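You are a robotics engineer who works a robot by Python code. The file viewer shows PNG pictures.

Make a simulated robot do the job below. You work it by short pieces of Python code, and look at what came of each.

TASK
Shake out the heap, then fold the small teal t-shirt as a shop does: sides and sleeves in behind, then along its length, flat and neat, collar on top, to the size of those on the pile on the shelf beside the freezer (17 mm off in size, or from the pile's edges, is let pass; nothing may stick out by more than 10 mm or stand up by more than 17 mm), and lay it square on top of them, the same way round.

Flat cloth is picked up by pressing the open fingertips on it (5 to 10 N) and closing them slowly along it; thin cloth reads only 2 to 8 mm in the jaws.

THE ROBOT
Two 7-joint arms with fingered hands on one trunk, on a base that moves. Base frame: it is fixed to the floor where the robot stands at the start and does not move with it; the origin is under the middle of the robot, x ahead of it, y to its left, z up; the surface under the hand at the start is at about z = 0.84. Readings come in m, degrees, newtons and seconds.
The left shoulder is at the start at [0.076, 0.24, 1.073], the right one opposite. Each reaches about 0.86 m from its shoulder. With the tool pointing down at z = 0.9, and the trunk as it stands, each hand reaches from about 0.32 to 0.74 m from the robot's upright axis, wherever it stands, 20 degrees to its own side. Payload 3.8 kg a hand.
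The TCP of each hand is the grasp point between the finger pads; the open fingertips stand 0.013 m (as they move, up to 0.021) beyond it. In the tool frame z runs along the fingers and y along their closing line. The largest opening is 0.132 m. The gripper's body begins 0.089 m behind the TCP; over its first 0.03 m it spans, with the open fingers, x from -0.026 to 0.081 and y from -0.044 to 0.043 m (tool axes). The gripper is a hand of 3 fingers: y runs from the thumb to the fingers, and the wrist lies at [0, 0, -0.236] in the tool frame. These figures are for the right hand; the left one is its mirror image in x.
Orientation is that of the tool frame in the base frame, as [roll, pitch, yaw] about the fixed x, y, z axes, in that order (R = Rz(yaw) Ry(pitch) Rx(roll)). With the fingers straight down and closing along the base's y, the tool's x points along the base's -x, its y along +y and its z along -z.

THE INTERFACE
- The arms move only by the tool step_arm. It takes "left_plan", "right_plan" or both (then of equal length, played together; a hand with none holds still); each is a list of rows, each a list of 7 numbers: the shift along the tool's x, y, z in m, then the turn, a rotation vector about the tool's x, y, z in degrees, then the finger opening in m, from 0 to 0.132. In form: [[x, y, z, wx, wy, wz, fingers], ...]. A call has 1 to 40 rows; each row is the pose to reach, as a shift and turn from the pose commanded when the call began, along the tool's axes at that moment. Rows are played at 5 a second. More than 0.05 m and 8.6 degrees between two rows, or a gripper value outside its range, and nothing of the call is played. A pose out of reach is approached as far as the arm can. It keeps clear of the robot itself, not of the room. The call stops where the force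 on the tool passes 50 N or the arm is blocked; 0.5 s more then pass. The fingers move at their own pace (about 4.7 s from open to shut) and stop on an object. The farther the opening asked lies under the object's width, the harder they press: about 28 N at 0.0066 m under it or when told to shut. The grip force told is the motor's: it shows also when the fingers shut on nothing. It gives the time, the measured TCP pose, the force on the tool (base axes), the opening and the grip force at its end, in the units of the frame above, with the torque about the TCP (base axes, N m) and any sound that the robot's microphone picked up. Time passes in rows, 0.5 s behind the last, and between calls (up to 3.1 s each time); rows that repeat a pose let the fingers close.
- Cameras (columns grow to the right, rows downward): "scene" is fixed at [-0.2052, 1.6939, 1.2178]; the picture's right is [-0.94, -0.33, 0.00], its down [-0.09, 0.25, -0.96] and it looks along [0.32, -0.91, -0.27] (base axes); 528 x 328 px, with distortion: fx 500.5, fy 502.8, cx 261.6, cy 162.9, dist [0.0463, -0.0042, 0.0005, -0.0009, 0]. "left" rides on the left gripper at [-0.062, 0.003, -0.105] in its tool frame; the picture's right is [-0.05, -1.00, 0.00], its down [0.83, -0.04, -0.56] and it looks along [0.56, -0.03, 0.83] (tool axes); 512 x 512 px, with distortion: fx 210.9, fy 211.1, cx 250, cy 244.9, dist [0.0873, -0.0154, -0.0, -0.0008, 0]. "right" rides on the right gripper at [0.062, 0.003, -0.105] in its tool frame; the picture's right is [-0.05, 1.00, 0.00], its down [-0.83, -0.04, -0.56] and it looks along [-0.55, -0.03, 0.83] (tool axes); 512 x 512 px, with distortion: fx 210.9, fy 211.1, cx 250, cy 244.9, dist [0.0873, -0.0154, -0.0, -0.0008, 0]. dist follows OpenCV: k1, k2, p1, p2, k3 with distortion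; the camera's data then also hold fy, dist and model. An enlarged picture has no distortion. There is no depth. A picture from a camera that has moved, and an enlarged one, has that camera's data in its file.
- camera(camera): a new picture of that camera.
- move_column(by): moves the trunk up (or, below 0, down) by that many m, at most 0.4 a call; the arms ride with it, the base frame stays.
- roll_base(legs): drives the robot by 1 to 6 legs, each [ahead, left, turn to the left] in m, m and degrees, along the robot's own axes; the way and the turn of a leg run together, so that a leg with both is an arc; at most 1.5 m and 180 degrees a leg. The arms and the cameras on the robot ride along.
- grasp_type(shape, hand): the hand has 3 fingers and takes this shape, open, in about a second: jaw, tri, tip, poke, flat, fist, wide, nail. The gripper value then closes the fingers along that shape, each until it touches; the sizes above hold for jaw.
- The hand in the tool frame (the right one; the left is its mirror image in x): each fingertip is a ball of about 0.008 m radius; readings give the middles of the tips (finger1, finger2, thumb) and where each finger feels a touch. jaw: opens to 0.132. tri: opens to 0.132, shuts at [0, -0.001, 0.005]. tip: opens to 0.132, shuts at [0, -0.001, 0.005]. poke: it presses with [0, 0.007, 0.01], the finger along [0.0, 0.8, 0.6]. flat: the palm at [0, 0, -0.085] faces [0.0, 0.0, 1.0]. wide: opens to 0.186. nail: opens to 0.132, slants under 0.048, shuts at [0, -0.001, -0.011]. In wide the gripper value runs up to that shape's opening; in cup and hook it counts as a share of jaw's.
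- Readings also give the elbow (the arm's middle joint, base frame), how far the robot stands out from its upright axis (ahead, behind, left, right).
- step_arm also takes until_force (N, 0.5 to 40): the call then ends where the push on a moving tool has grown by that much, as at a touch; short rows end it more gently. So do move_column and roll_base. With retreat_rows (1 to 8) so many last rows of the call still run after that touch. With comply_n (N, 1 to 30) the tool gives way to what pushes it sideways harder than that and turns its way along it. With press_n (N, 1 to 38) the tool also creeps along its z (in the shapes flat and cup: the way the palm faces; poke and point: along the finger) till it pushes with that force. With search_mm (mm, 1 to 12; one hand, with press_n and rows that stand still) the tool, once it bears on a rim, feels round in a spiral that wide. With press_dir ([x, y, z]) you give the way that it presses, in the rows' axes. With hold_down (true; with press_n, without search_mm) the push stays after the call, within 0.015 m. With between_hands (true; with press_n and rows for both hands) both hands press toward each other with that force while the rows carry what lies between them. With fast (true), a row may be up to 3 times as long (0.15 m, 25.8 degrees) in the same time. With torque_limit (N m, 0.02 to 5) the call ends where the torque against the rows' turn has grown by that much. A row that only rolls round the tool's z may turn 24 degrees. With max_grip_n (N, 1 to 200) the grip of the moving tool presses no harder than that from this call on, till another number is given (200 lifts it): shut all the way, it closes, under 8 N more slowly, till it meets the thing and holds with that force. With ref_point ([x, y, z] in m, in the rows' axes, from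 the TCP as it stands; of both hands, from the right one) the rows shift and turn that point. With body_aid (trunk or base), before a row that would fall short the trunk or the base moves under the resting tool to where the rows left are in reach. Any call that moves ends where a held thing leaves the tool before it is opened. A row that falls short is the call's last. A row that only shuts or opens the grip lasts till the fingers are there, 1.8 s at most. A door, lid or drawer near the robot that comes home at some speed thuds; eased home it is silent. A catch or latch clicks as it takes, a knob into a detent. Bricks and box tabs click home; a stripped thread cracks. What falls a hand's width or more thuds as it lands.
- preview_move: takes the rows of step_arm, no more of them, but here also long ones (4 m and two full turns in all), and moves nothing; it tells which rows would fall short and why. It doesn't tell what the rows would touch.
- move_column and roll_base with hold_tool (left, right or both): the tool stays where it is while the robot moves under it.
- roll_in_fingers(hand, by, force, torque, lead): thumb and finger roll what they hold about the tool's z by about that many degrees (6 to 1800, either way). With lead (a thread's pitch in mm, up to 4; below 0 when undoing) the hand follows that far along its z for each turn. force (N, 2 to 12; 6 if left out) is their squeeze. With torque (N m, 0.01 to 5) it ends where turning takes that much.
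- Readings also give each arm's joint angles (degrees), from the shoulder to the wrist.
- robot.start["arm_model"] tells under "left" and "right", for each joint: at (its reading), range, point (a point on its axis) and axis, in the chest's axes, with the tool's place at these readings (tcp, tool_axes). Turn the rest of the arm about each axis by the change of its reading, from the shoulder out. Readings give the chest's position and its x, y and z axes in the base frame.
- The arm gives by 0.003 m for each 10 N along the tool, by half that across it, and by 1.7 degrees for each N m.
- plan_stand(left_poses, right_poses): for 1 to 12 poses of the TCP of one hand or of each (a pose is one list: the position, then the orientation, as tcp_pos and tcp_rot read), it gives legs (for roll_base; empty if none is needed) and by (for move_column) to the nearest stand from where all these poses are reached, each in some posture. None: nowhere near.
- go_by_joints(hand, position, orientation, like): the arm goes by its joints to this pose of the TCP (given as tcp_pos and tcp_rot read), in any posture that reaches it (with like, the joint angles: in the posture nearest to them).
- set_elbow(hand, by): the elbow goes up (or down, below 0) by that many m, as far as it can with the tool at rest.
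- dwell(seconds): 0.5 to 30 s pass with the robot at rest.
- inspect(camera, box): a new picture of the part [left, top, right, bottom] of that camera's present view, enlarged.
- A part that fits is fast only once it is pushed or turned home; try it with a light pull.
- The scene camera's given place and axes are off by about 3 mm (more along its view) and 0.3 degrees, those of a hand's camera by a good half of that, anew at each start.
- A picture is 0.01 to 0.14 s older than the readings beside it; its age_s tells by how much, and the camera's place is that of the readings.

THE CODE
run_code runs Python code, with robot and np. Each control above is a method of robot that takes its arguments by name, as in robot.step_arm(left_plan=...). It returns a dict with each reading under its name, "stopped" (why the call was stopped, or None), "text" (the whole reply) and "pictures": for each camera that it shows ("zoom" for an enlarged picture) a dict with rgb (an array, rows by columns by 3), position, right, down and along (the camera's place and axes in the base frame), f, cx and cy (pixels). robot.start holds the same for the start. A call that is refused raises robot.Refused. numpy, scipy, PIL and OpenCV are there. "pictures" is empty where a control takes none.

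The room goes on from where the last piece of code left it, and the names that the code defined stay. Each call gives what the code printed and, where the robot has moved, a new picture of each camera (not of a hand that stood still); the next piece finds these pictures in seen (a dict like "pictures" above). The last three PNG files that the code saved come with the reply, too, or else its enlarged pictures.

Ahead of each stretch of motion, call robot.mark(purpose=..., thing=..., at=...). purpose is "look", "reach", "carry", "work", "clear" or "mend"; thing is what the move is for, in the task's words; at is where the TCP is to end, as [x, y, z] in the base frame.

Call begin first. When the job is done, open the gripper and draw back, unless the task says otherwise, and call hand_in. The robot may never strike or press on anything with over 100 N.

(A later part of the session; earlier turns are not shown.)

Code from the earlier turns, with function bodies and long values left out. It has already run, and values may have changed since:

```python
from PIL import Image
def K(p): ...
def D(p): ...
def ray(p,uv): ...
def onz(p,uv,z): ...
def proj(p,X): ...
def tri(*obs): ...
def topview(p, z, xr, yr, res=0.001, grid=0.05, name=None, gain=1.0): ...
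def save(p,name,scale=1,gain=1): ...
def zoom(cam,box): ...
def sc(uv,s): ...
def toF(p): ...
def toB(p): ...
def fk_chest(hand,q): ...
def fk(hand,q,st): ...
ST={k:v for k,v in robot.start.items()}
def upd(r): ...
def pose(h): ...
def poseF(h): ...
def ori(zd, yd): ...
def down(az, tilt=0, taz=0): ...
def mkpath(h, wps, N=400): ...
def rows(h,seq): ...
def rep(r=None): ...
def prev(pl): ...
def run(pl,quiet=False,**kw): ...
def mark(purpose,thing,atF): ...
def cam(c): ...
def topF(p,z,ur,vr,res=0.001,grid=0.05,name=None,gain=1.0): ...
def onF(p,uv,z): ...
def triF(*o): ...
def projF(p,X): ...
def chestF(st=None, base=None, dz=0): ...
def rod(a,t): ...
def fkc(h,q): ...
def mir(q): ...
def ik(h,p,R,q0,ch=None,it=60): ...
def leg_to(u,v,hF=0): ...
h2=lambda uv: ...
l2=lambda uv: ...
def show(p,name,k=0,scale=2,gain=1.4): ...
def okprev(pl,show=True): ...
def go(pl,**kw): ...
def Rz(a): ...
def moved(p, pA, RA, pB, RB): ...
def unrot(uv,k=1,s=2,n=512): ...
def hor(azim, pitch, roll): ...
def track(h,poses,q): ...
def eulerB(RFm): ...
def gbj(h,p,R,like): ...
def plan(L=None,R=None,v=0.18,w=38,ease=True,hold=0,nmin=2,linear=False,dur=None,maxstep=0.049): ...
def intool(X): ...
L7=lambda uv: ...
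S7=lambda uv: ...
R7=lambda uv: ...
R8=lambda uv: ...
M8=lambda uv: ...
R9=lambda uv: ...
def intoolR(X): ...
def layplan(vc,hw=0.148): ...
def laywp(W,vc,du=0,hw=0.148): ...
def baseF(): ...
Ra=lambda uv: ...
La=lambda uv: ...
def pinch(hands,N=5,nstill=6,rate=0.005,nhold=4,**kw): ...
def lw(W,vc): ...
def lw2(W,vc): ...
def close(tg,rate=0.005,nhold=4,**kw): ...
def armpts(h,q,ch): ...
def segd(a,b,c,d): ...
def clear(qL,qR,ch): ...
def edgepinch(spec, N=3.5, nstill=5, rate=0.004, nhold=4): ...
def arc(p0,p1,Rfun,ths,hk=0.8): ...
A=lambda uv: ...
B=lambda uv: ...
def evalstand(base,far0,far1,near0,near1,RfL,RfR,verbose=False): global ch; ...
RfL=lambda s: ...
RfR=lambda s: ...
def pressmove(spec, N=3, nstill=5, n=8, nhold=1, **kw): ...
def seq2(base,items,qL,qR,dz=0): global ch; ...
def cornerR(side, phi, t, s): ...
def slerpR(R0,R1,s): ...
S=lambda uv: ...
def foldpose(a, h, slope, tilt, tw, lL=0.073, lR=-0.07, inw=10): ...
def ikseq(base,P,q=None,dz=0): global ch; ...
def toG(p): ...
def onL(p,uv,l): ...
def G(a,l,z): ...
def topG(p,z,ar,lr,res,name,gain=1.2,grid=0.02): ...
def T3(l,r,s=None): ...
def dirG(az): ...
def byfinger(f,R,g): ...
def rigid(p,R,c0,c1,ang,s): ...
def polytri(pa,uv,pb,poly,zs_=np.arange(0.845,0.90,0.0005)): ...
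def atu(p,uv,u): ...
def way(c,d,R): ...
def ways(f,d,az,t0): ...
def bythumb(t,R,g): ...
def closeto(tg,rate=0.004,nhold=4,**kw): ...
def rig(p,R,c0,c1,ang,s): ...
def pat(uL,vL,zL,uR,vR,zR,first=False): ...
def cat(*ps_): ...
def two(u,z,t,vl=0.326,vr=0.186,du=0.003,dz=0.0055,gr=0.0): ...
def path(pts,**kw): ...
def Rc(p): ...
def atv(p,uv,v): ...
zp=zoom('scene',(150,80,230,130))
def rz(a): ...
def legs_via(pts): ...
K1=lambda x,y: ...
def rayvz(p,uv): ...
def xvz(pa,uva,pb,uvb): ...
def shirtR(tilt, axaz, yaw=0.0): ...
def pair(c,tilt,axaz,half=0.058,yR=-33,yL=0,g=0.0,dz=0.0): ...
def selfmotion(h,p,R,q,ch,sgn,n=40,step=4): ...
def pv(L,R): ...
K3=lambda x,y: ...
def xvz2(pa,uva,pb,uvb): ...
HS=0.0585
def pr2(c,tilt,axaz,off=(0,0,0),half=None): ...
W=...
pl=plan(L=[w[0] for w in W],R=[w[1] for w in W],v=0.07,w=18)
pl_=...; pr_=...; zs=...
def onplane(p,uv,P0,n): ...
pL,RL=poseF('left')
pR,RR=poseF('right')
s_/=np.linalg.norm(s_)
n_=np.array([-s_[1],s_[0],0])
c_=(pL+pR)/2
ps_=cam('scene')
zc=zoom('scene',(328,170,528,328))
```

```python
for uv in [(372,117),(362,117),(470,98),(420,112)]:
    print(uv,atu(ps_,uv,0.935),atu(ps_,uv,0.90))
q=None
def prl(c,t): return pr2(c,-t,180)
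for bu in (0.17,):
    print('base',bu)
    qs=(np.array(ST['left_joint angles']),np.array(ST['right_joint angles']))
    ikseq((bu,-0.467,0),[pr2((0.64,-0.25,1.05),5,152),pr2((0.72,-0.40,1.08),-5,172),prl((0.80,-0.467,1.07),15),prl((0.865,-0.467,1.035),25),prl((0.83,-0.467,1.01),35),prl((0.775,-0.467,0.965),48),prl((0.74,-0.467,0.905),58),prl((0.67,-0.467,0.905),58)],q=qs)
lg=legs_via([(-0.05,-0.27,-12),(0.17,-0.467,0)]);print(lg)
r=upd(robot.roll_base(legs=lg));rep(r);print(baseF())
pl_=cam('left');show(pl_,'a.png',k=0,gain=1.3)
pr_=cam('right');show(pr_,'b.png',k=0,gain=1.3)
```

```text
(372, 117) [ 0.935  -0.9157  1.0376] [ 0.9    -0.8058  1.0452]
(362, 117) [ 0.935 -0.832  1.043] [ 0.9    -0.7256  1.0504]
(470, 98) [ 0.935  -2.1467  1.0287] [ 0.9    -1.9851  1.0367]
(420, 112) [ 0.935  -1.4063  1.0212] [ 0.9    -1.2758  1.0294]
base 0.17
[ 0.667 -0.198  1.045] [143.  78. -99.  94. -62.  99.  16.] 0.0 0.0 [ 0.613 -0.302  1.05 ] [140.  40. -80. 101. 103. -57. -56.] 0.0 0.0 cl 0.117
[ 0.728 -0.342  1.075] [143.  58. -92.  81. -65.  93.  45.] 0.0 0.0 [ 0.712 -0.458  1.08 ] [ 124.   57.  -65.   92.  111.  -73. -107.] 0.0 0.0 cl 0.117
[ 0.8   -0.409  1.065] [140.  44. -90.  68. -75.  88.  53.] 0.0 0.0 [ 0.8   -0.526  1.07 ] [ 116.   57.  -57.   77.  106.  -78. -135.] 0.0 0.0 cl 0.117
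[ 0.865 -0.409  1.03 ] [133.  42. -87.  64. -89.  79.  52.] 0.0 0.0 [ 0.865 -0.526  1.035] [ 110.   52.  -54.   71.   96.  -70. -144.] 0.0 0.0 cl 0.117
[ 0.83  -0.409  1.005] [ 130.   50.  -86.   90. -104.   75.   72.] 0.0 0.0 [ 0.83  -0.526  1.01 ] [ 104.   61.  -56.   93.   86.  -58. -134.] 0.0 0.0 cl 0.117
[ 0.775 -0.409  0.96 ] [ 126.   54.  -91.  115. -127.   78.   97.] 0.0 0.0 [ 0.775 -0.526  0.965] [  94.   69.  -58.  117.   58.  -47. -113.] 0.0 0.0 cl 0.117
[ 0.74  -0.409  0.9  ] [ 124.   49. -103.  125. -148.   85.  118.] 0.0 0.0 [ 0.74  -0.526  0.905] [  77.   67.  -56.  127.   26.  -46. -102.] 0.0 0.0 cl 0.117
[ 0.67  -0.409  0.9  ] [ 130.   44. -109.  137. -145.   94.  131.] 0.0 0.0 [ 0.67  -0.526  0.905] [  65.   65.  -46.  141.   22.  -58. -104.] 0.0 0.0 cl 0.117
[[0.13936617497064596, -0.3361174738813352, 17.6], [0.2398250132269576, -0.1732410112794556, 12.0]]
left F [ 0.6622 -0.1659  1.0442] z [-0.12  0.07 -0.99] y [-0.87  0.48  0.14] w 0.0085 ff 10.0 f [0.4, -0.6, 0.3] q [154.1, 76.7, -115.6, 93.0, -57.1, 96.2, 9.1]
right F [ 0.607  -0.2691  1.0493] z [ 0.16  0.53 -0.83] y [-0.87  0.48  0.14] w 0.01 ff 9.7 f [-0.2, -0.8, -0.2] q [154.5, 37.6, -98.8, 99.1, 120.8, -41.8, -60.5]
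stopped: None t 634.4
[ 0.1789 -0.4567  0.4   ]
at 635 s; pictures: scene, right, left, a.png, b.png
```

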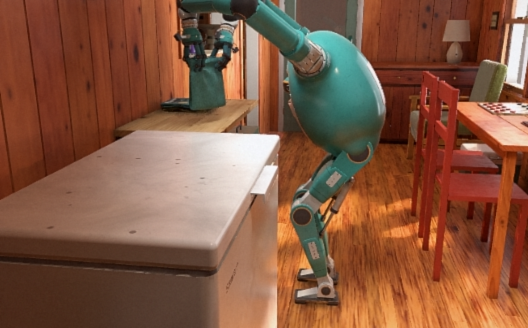

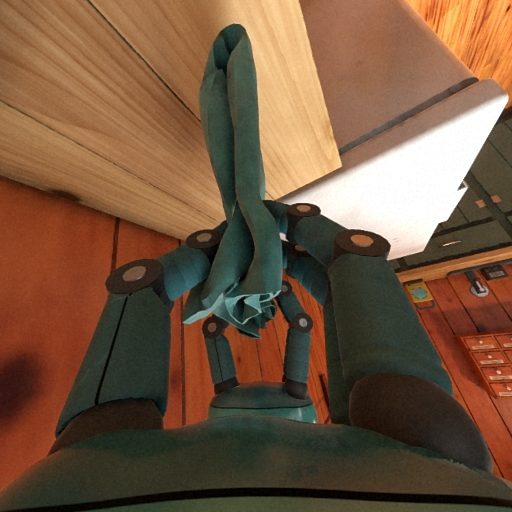

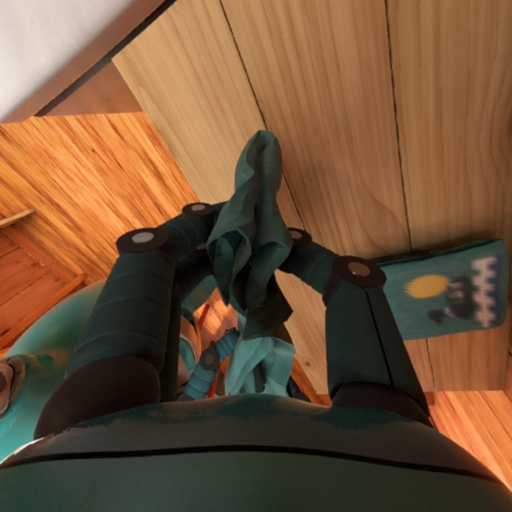

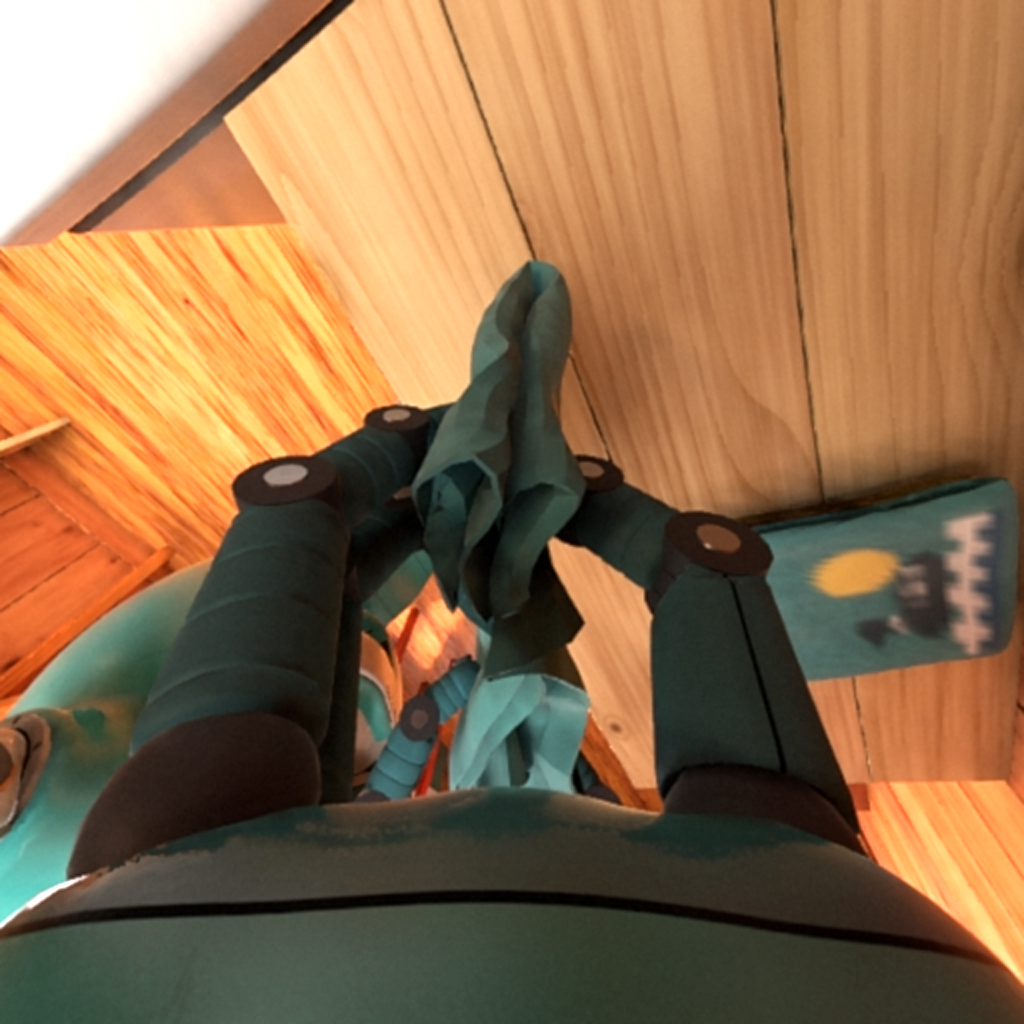

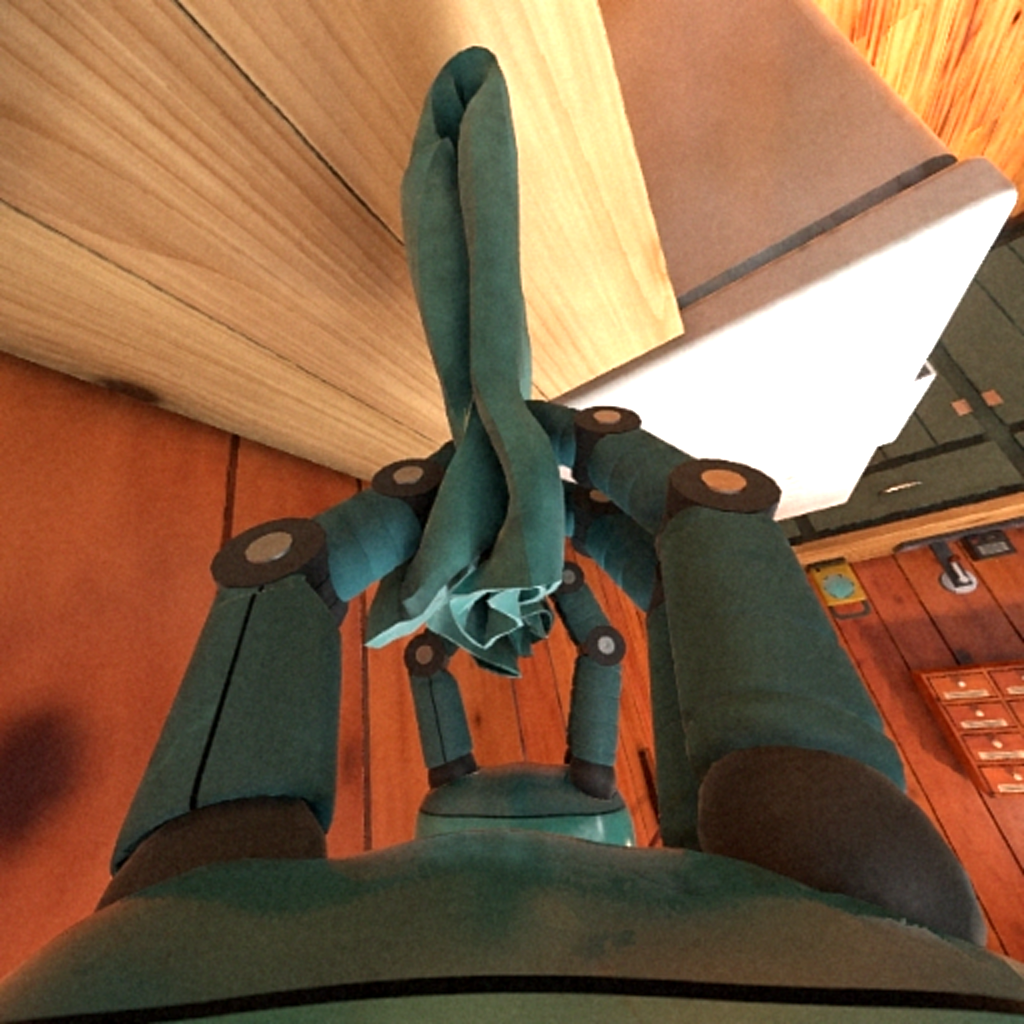

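```python
PL6=pl_
W=[pr2((0.665,-0.30,1.075),2,160),pr2((0.73,-0.42,1.085),-6,175),pr2((0.79,-0.467,1.085),-13,180)]
pl=plan(L=[w[0] for w in W],R=[w[1] for w in W],v=0.10,w=20)
r=go(pl,max_grip_n=10)
PL7=cam('left');PR7=cam('right')
show(PL7,'a.png',gain=1.6);show(PR7,'b.png',gain=1.6)
zs=zoom('scene',(140,30,260,130));ZS7=zs;show(zs,'c.png',gain=1.7)
```

```text
left F [ 0.79   -0.4075  1.081 ] z [ 0.23 -0.   -0.97] y [-0.97 -0.   -0.23] w 0.0085 ff 10.1 f [-0.3, -0.2, 0.4] q [151.3, 40.9, -107.5, 65.6, -58.6, 81.7, 49.0]
right F [ 0.7893 -0.5251  1.0854] z [ 0.19  0.55 -0.82] y [-0.98  0.   -0.22] w 0.01 ff 10.3 f [-0.6, -0.6, 0.1] q [133.3, 64.3, -85.7, 79.4, 126.9, -67.3, -140.4]
stopped: None t 641.3
at 642 s; pictures: scene, right, left, a.png, b.png, c.png
```

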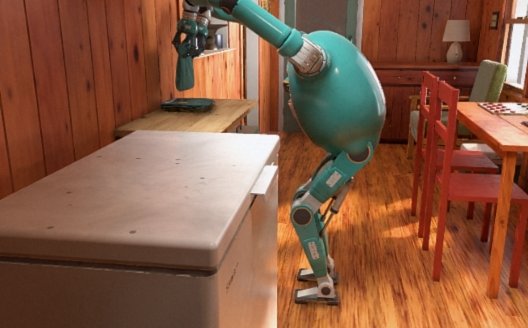

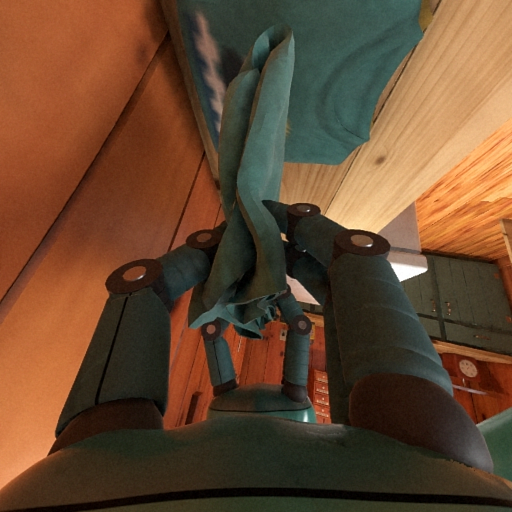

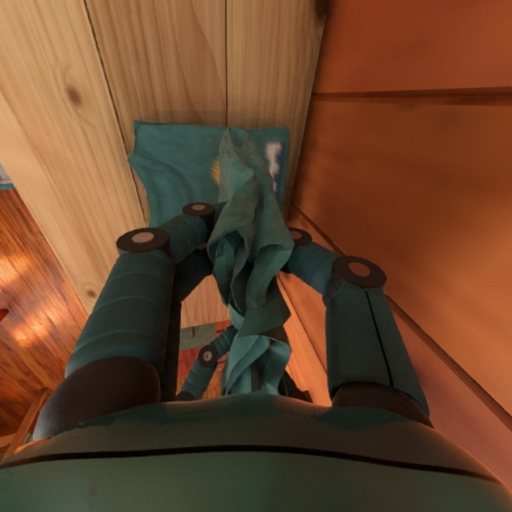

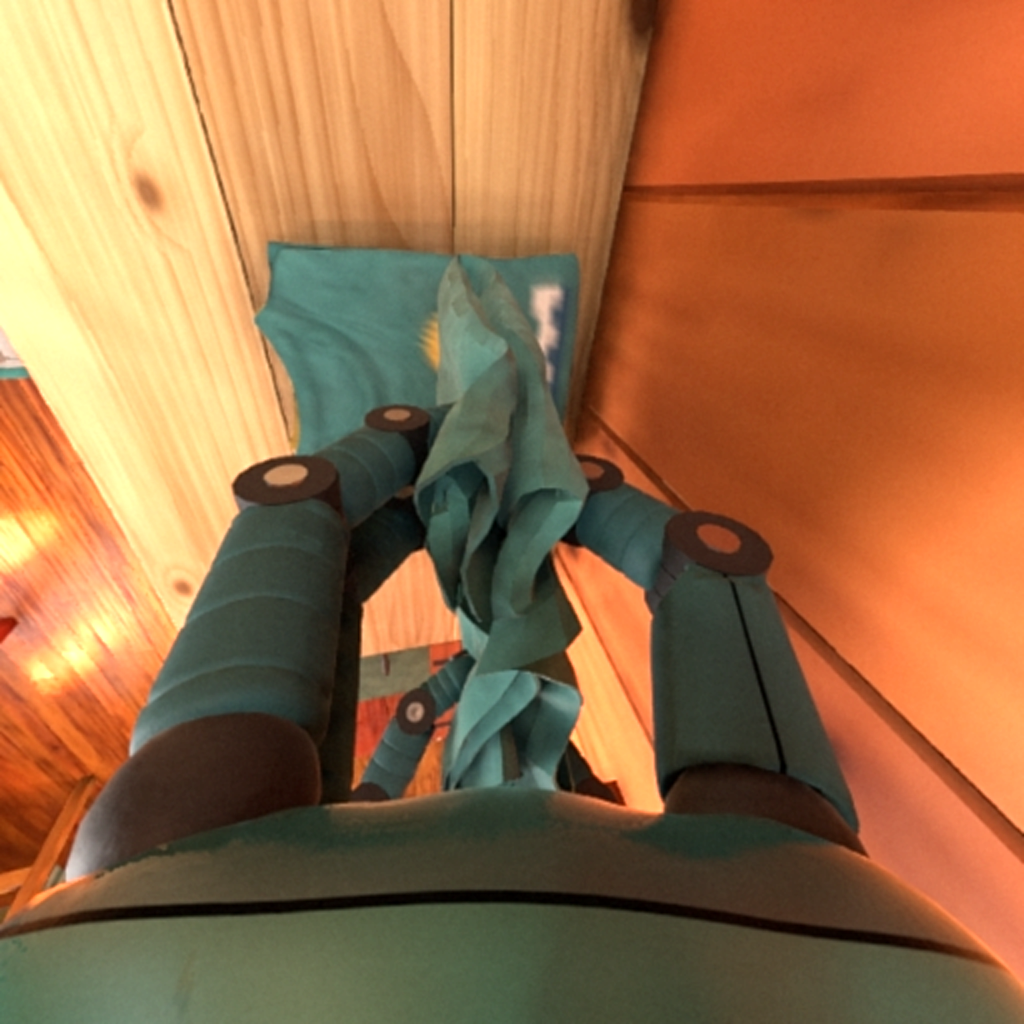

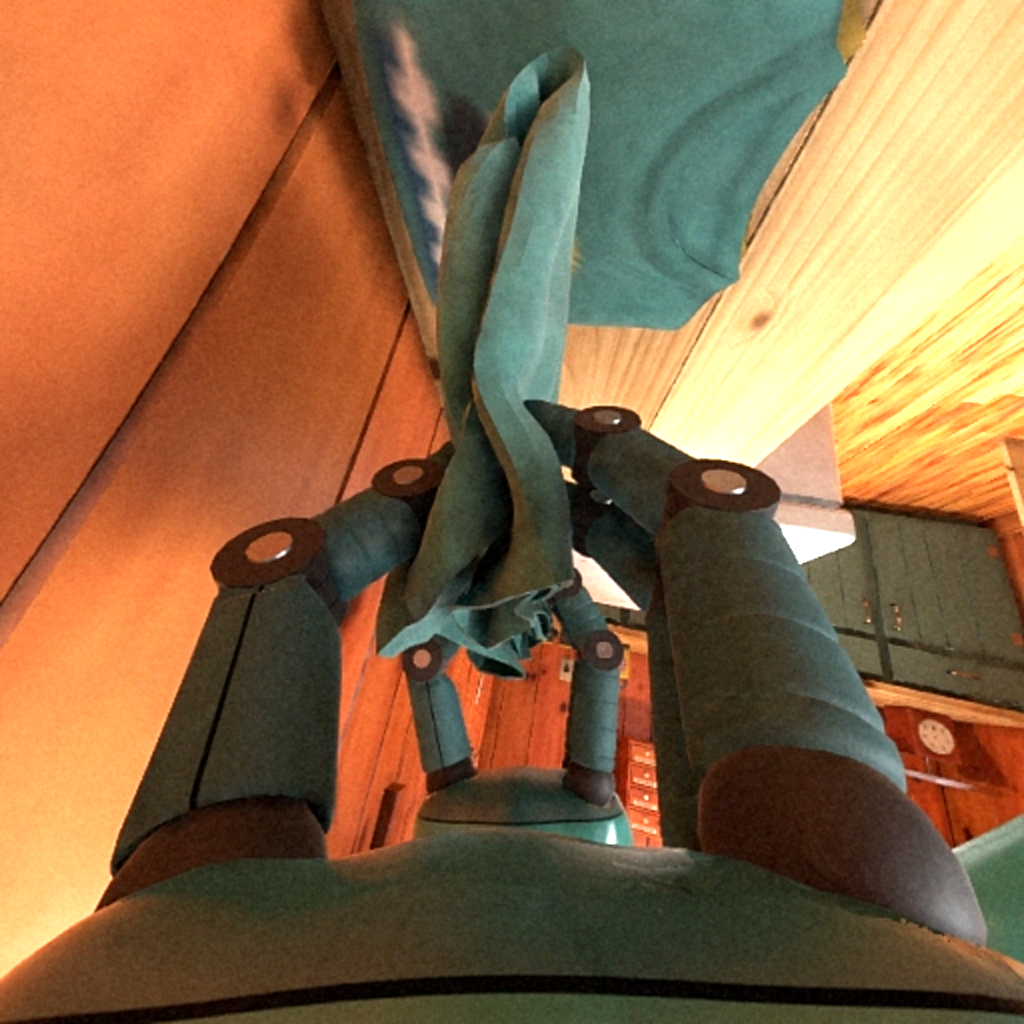

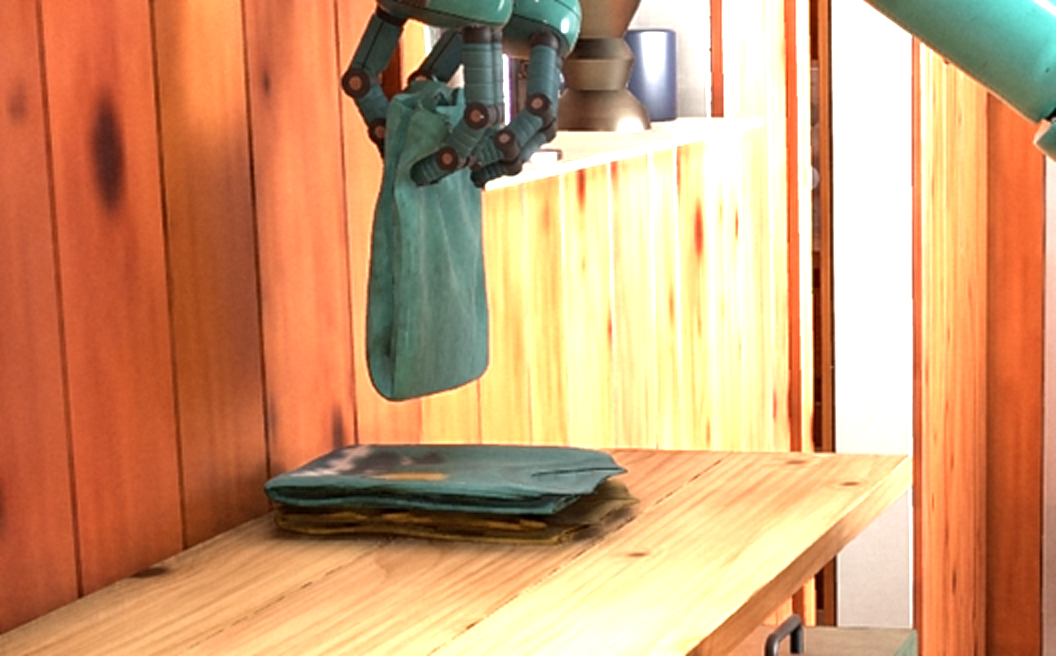

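```python
a=topF(PL7,0.868,(0.62,0.96),(-0.62,-0.32),res=0.0005,grid=0.02,gain=1.8)
b=topF(PR7,0.873,(0.62,0.96),(-0.62,-0.32),res=0.0005,grid=0.02,gain=1.8)
Image.fromarray(np.hstack([a,b])).save('a.png')
c=topF(PL6,0.868,(0.62,0.96),(-0.62,-0.32),res=0.0005,grid=0.02,gain=1.8,name='b.png')
print('left neck',triF((PL7,S((255,320))),(PR7,S((738,279)))))
print('left neck (scene)',triF((PL7,S((255,320))),(zp,S((795,329)))))
print('hem corner L',triF((PL7,S((268,241))),(zp,S((714,372)))))
print('fold corner L',triF((PL7,S((577,256))),(zp,S((135,320)))),triF((PL7,S((577,256))),(PL6,S((1012,485)))))
print('right neck',triF((PR7,S((846,70))),(zp,S((859,286)))))
for uv in [(655,20),(625,185),(590,350)]: print('shelf back',onF(PL7,S(uv),0.836))
print('wall groove',triF((PL7,S((625,190))),(zs,S((186,547)))))
print('fold bottom',atv(zs,(392,400),-0.38),atv(zs,(470,385),-0.555),'left finger',atv(zs,(420,175),-0.395))
```

```text
left neck (array([ 0.6805, -0.418 ,  0.8727]), [0.0039, 0.0039])
left neck (scene) (array([ 0.6791, -0.4196,  0.871 ]), [0.0051, 0.0051])
hem corner L (array([ 0.6955, -0.3776,  0.8634]), [0.005, 0.005])
fold corner L (array([ 0.8878, -0.3736,  0.8779]), [0.0012, 0.0012]) (array([ 0.8893, -0.3743,  0.8718]), [0.0022, 0.0022])
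right neck (array([ 0.679 , -0.5183,  0.8719]), [0.0016, 0.0016])
shelf back [ 0.9335 -0.26    0.836 ]
shelf back [ 0.9345 -0.3344  0.836 ]
shelf back [ 0.9308 -0.4459  0.836 ]
wall groove (array([ 0.9303, -0.3376,  0.8437]), [0.001, 0.001])
fold bottom [ 0.7986 -0.38    0.9368] [ 0.7995 -0.555   0.9249] left finger [ 0.7782 -0.395   1.0803]
at 642 s; pictures: a.png, b.png
```

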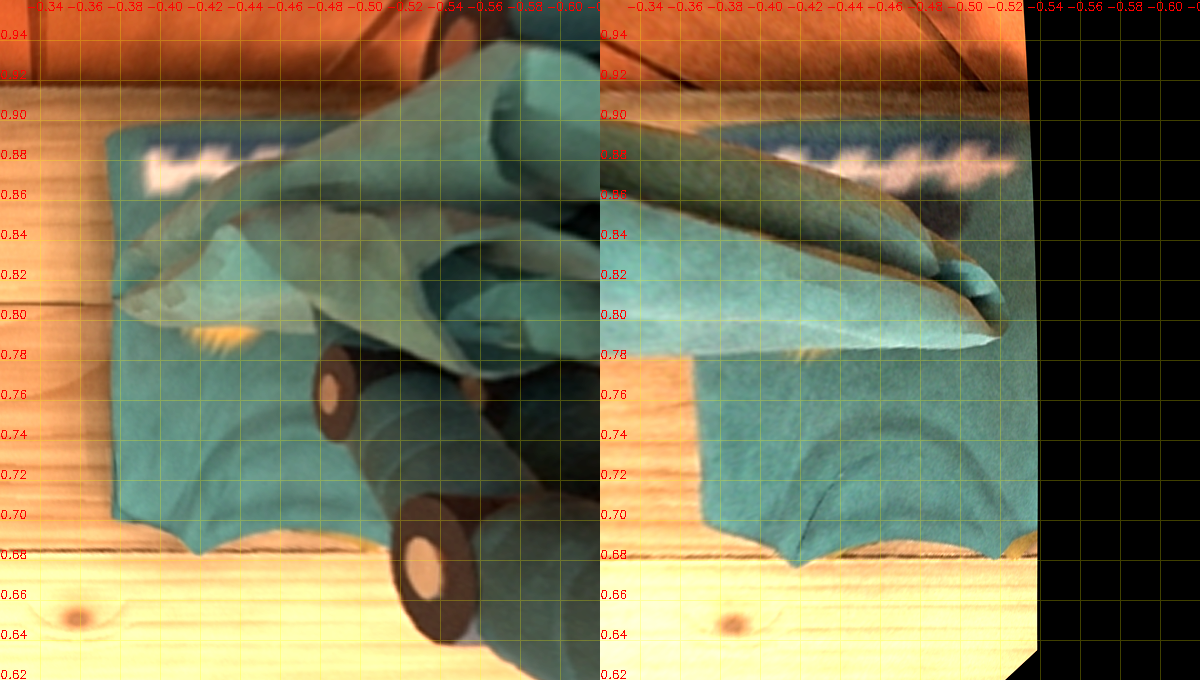

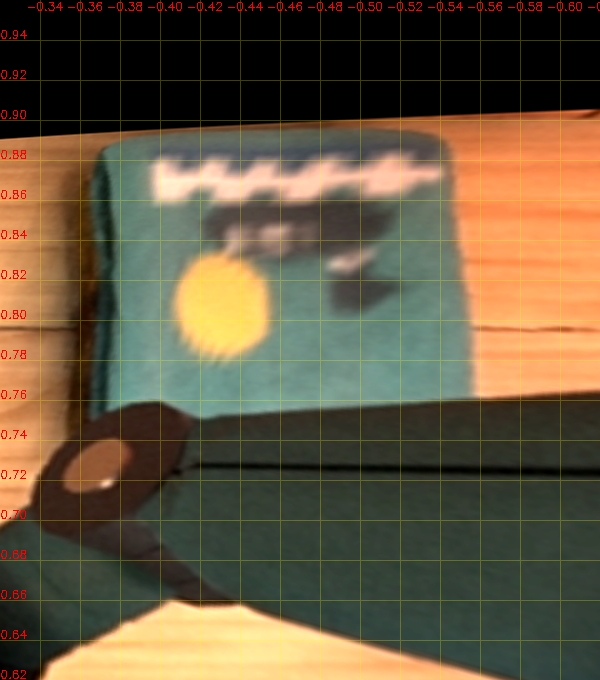

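```python
VC=-0.474
def prl(u,z,t,v=None,ax=180): return pr2((u,VC if v is None else v,z),-t,ax)
W=[prl(0.845,1.072,22),prl(0.878,1.043,30)]
pl=plan(L=[w[0] for w in W],R=[w[1] for w in W],v=0.055,w=14)
r=go(pl,max_grip_n=10)
PL8=cam('left');PR8=cam('right')
show(PL8,'a.png',gain=1.8);show(PR8,'b.png',gain=1.8)
zs=zoom('scene',(135,55,235,125));ZS8=zs;show(zs,'c.png',gain=1.7)
```

```text
left F [ 0.878  -0.4157  1.038 ] z [ 0.5  -0.   -0.87] y [-0.87  0.01 -0.5 ] w 0.0085 ff 10.1 f [-0.8, -0.4, 0.3] q [147.2, 37.0, -113.6, 64.8, -71.4, 62.2, 53.1]
right F [ 0.8791 -0.5331  1.0432] z [ 0.42  0.55 -0.72] y [-0.86 -0.   -0.5 ] w 0.01 ff 10.5 f [-0.2, -1.3, -0.5] q [127.0, 61.4, -87.6, 75.0, 117.7, -50.0, -151.6]
stopped: None t 644.7
at 646 s; pictures: scene, right, left, a.png, b.png, c.png
```

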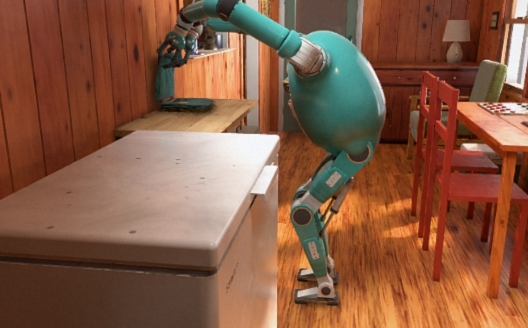

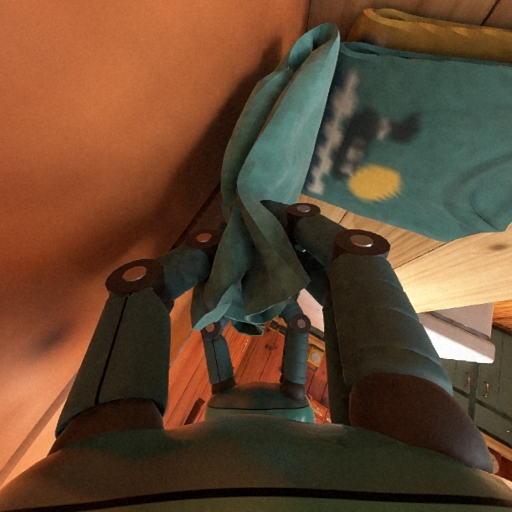

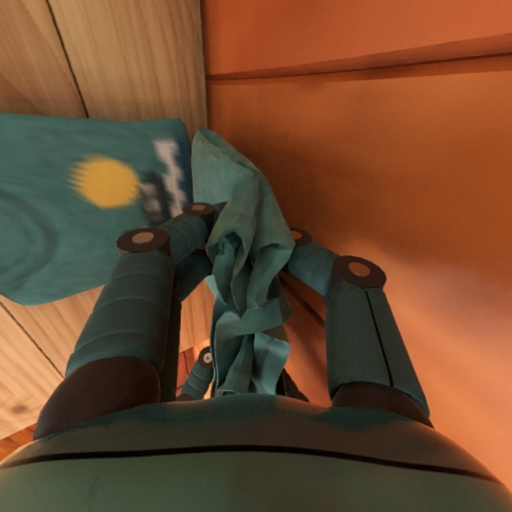

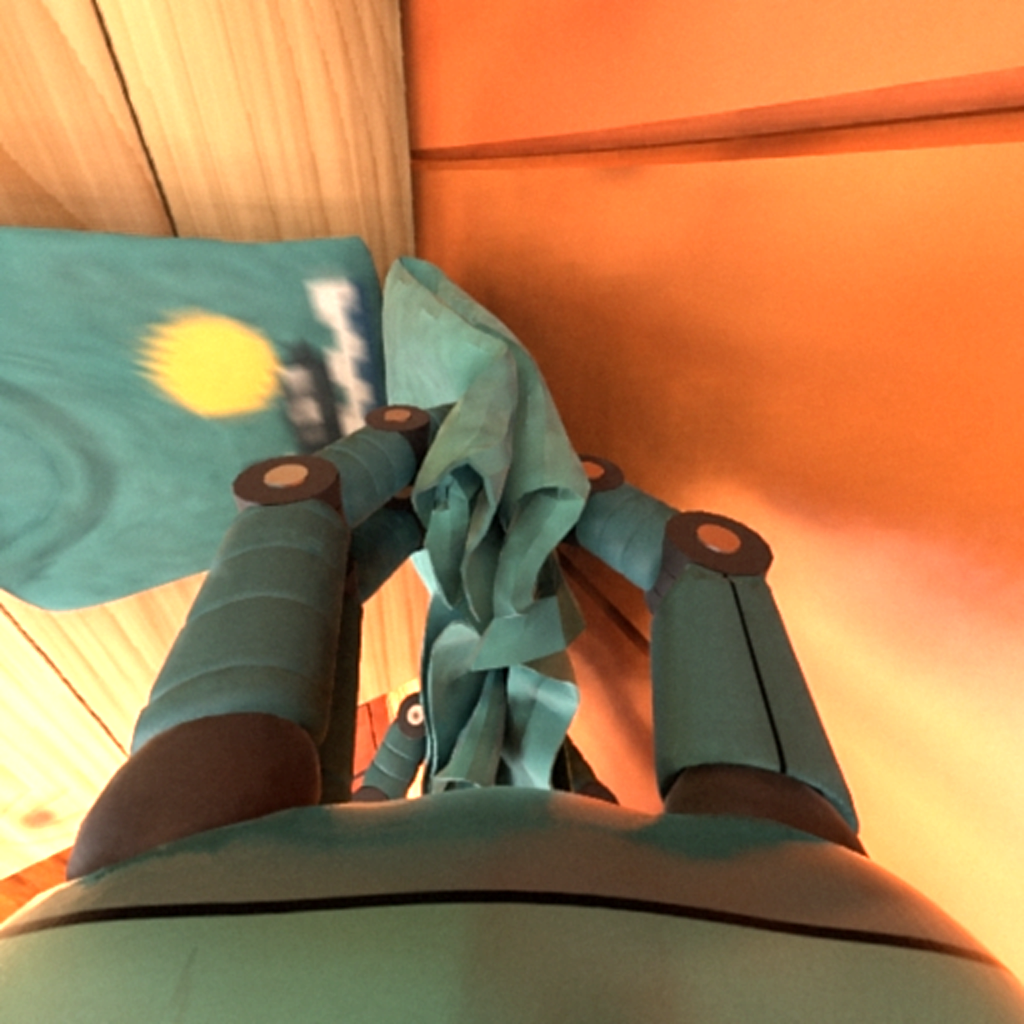

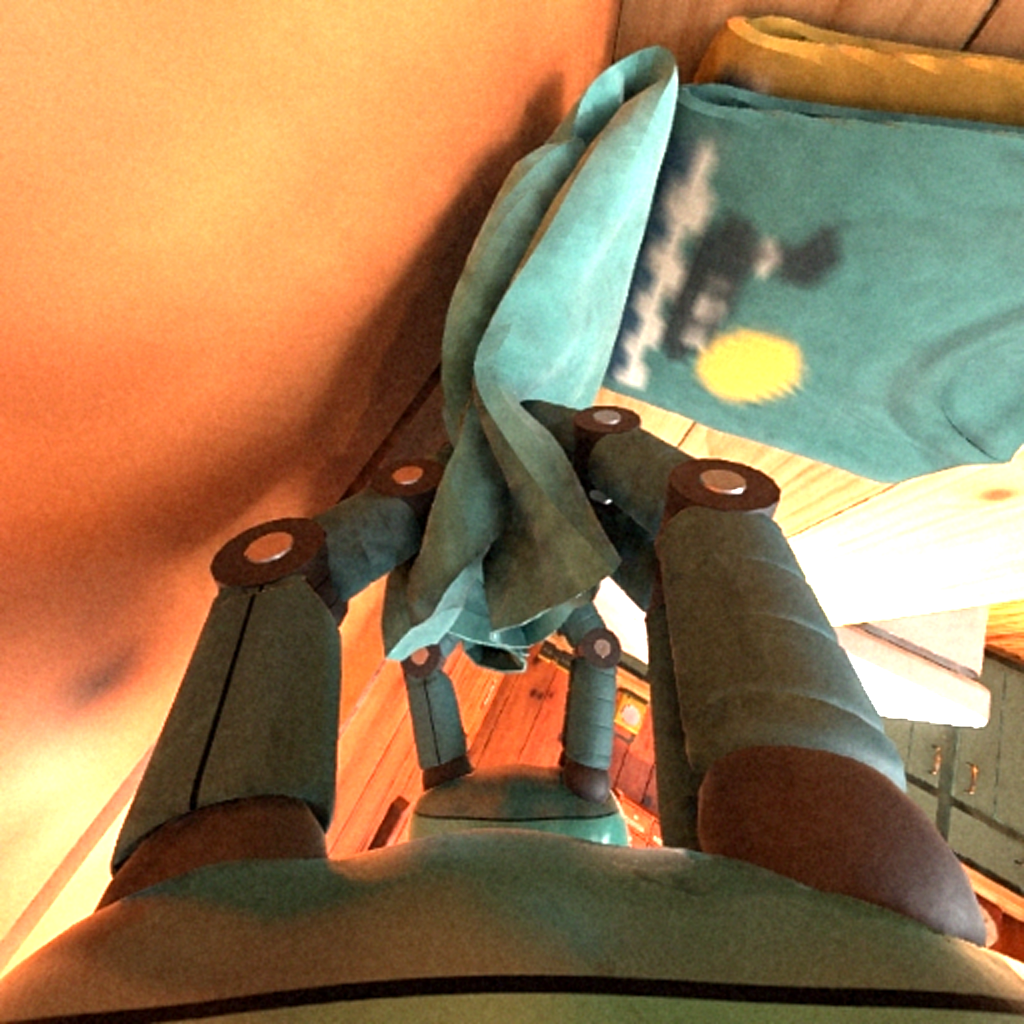

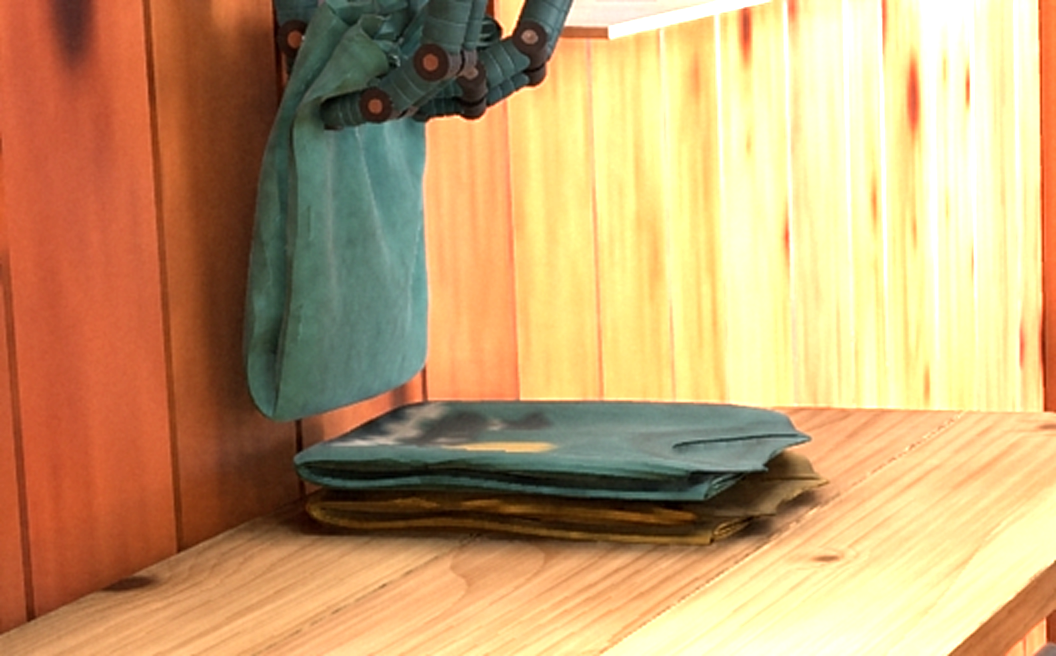

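```python
print('scene fold L',atv(zs,(275,420),-0.38),'fold R',atv(zs,(405,385),-0.553),'pile fold L',atv(zs,(295,462),-0.375))
print('L cam: shirt corner',onF(PL8,S((408,257)),0.892),onF(PL8,S((408,257)),0.897),'pile corner',onF(PL8,S((360,237)),0.868),'pile side',onF(PL8,S((175,237)),0.868),onF(PL8,S((10,227)),0.868))
print('R cam: shirt corner',onF(PR8,S((660,46)),0.888),onF(PR8,S((660,46)),0.893))
for uv in [(682,88),(770,98),(900,116),(1020,128)]: print(' teal right edge',onF(PR8,S(uv),0.868))
for uv in [(735,18),(770,15),(900,45),(1020,58)]: print(' yellow right edge',onF(PR8,S(uv),0.847))
print('pile left by R',onF(PR8,S((640,395)),0.875),onF(PR8,S((890,482)),0.873))
print('pile right by L',onF(PL8,S((45,608)),0.868),onF(PL8,S((200,572)),0.872))
print('print feature',triF((PR8,S((752,366))),(PL8,S((213,364)))),triF((PR8,S((752,366))),(PL6,S((853,572)))))
```

```text
scene fold L [ 0.897  -0.38    0.8965] fold R [ 0.8942 -0.553   0.889 ] pile fold L [ 0.8865 -0.375   0.878 ]
L cam: shirt corner [ 0.9079 -0.3794  0.892 ] [ 0.9061 -0.3788  0.897 ] pile corner [ 0.8918 -0.3735  0.868 ] pile side [ 0.8143 -0.3766  0.868 ] [ 0.7661 -0.3759  0.868 ]
R cam: shirt corner [ 0.8991 -0.5566  0.888 ] [ 0.8978 -0.5587  0.893 ]
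 teal right edge [ 0.8919 -0.5382  0.868 ]
 teal right edge [ 0.8595 -0.5404  0.868 ]
 teal right edge [ 0.8176 -0.5419  0.868 ]
 teal right edge [ 0.7853 -0.544   0.868 ]
 yellow right edge [ 0.8841 -0.5499  0.847 ]
 yellow right edge [ 0.8725 -0.552   0.847 ]
 yellow right edge [ 0.8281 -0.5498  0.847 ]
 yellow right edge [ 0.7943 -0.5509  0.847 ]
pile left by R [ 0.8579 -0.3703  0.875 ] [ 0.6959 -0.373   0.873 ]
pile right by L [ 0.7056 -0.5499  0.868 ] [ 0.7708 -0.5515  0.872 ]
print feature (array([ 0.809 , -0.4285,  0.8741]), [0.0027, 0.0027]) (array([ 0.8057, -0.4258,  0.8714]), [0.0, 0.0])
at 646 s; pictures: none, as the robot has not moved
```

```python
VC=-0.469
W=[prl(0.873,1.021,32),prl(0.850,0.997,37),prl(0.815,0.972,44)]
pl=plan(L=[w[0] for w in W],R=[w[1] for w in W],v=0.045,w=12)
r=go(pl,max_grip_n=10)
PL9=cam('left');PR9=cam('right')
show(PL9,'a.png',gain=1.8);show(PR9,'b.png',gain=1.8)
zs=zoom('scene',(135,55,235,125));ZS9=zs;show(zs,'c.png',gain=1.7)
```

```text
left F [ 0.8147 -0.4108  0.9666] z [ 0.69  0.   -0.72] y [-0.72 -0.   -0.69] w 0.0085 ff 10.3 f [-1.1, -0.3, 0.3] q [149.5, 43.9, -119.7, 101.6, -108.0, 52.9, 98.2]
right F [ 0.8143 -0.5276  0.9726] z [ 0.58  0.54 -0.61] y [-0.72 -0.   -0.69] w 0.0096 ff 9.8 f [0.3, -1.5, -0.5] q [126.8, 72.3, -100.1, 107.9, 74.9, -25.8, -113.6]
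stopped: None t 648.9
at 649 s; pictures: scene, right, left, a.png, b.png, c.png
```

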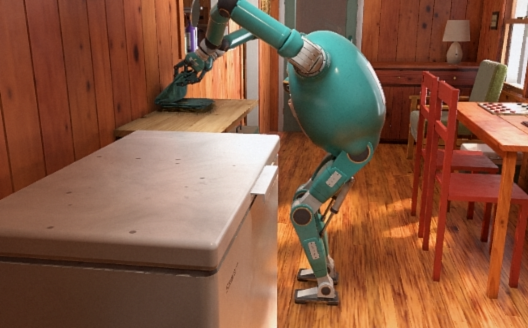

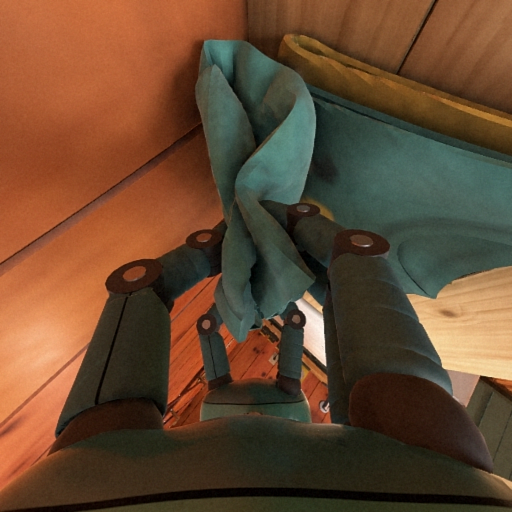

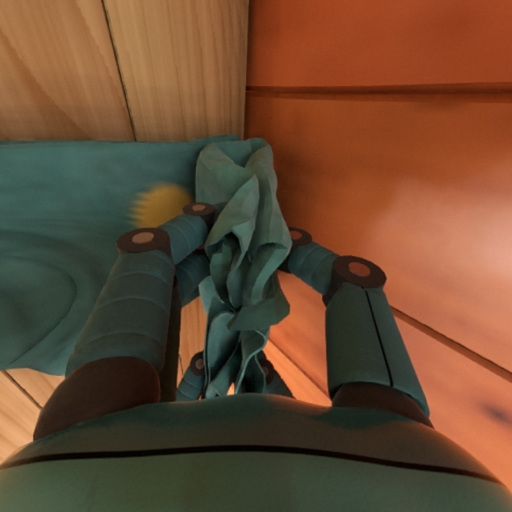

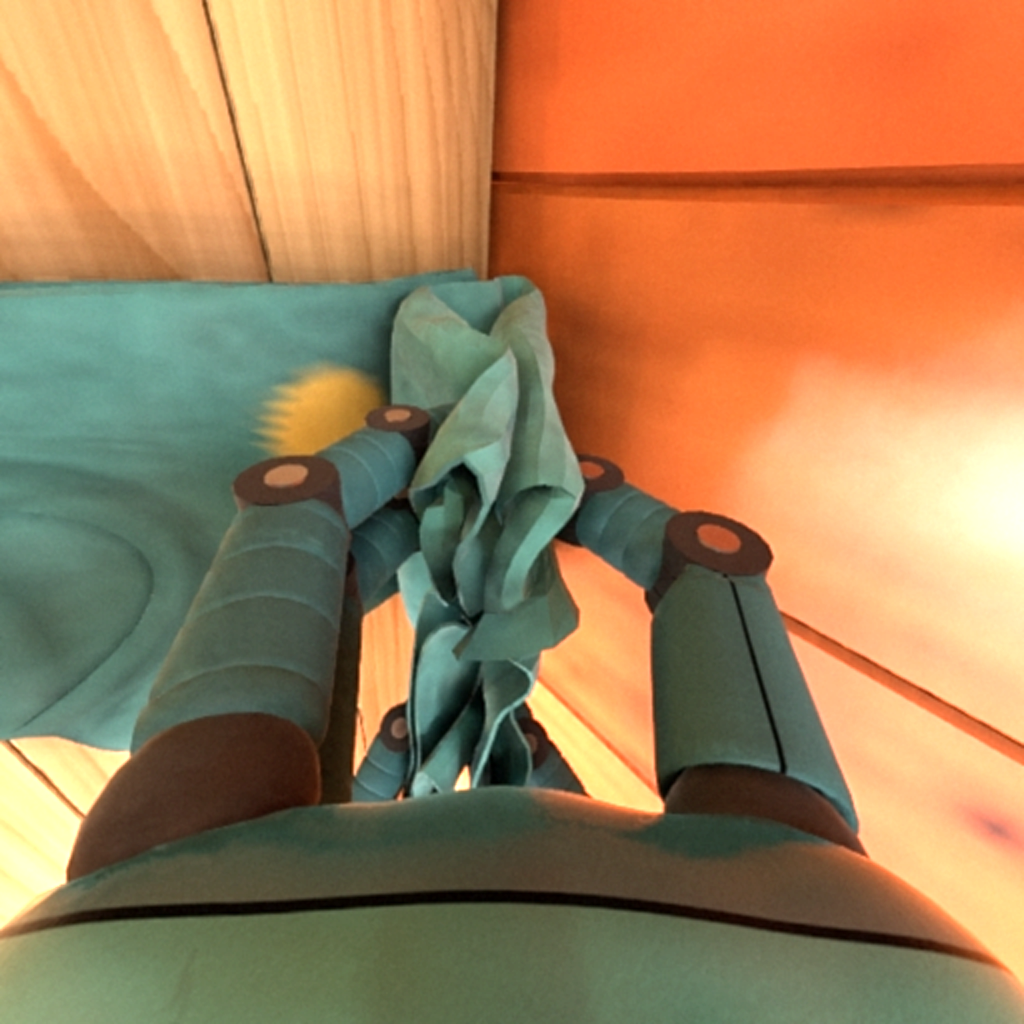

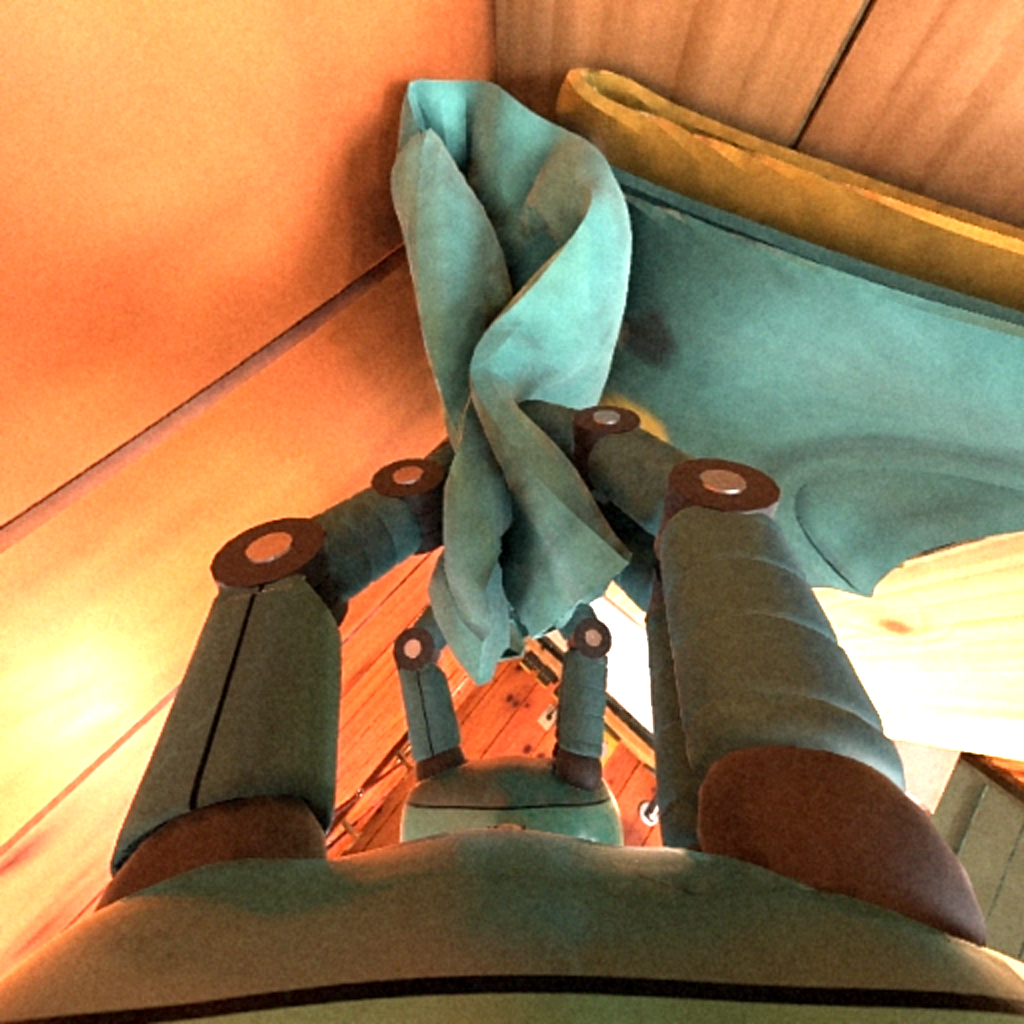

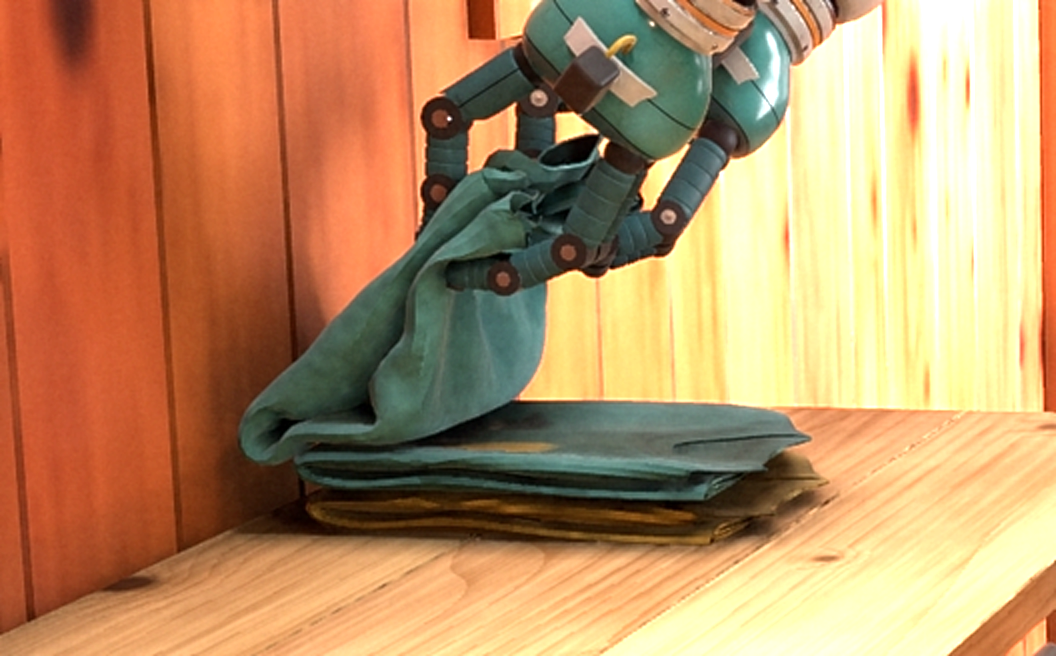

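```python
W=[prl(0.783,0.951,50),prl(0.762,0.928,54),prl(0.752,0.914,55)]
pl=plan(L=[w[0] for w in W],R=[w[1] for w in W],v=0.04,w=12)
r=go(pl,max_grip_n=10)
PL10=cam('left');PR10=cam('right')
show(PL10,'a.png',gain=1.8);show(PR10,'b.png',gain=1.8)
zs=zoom('scene',(140,70,228,125));ZS10=zs;show(zs,'c.png',gain=1.7)
```

```text
left F [ 0.7521 -0.4107  0.9088] z [ 0.82 -0.   -0.57] y [-0.57 -0.   -0.82] w 0.0085 ff 9.8 f [-1.9, -0.7, 0.7] q [144.3, 40.3, -122.3, 121.1, -137.9, 68.5, 131.0]
right F [ 0.7526 -0.5282  0.9138] z [ 0.69  0.54 -0.48] y [-0.57 -0.   -0.82] w 0.0092 ff 4.5 f [0.0, -1.2, -0.1] q [104.4, 76.0, -87.5, 126.8, 21.4, -36.0, -80.4]
stopped: None t 652.4
at 653 s; pictures: scene, right, left, a.png, b.png, c.png
```

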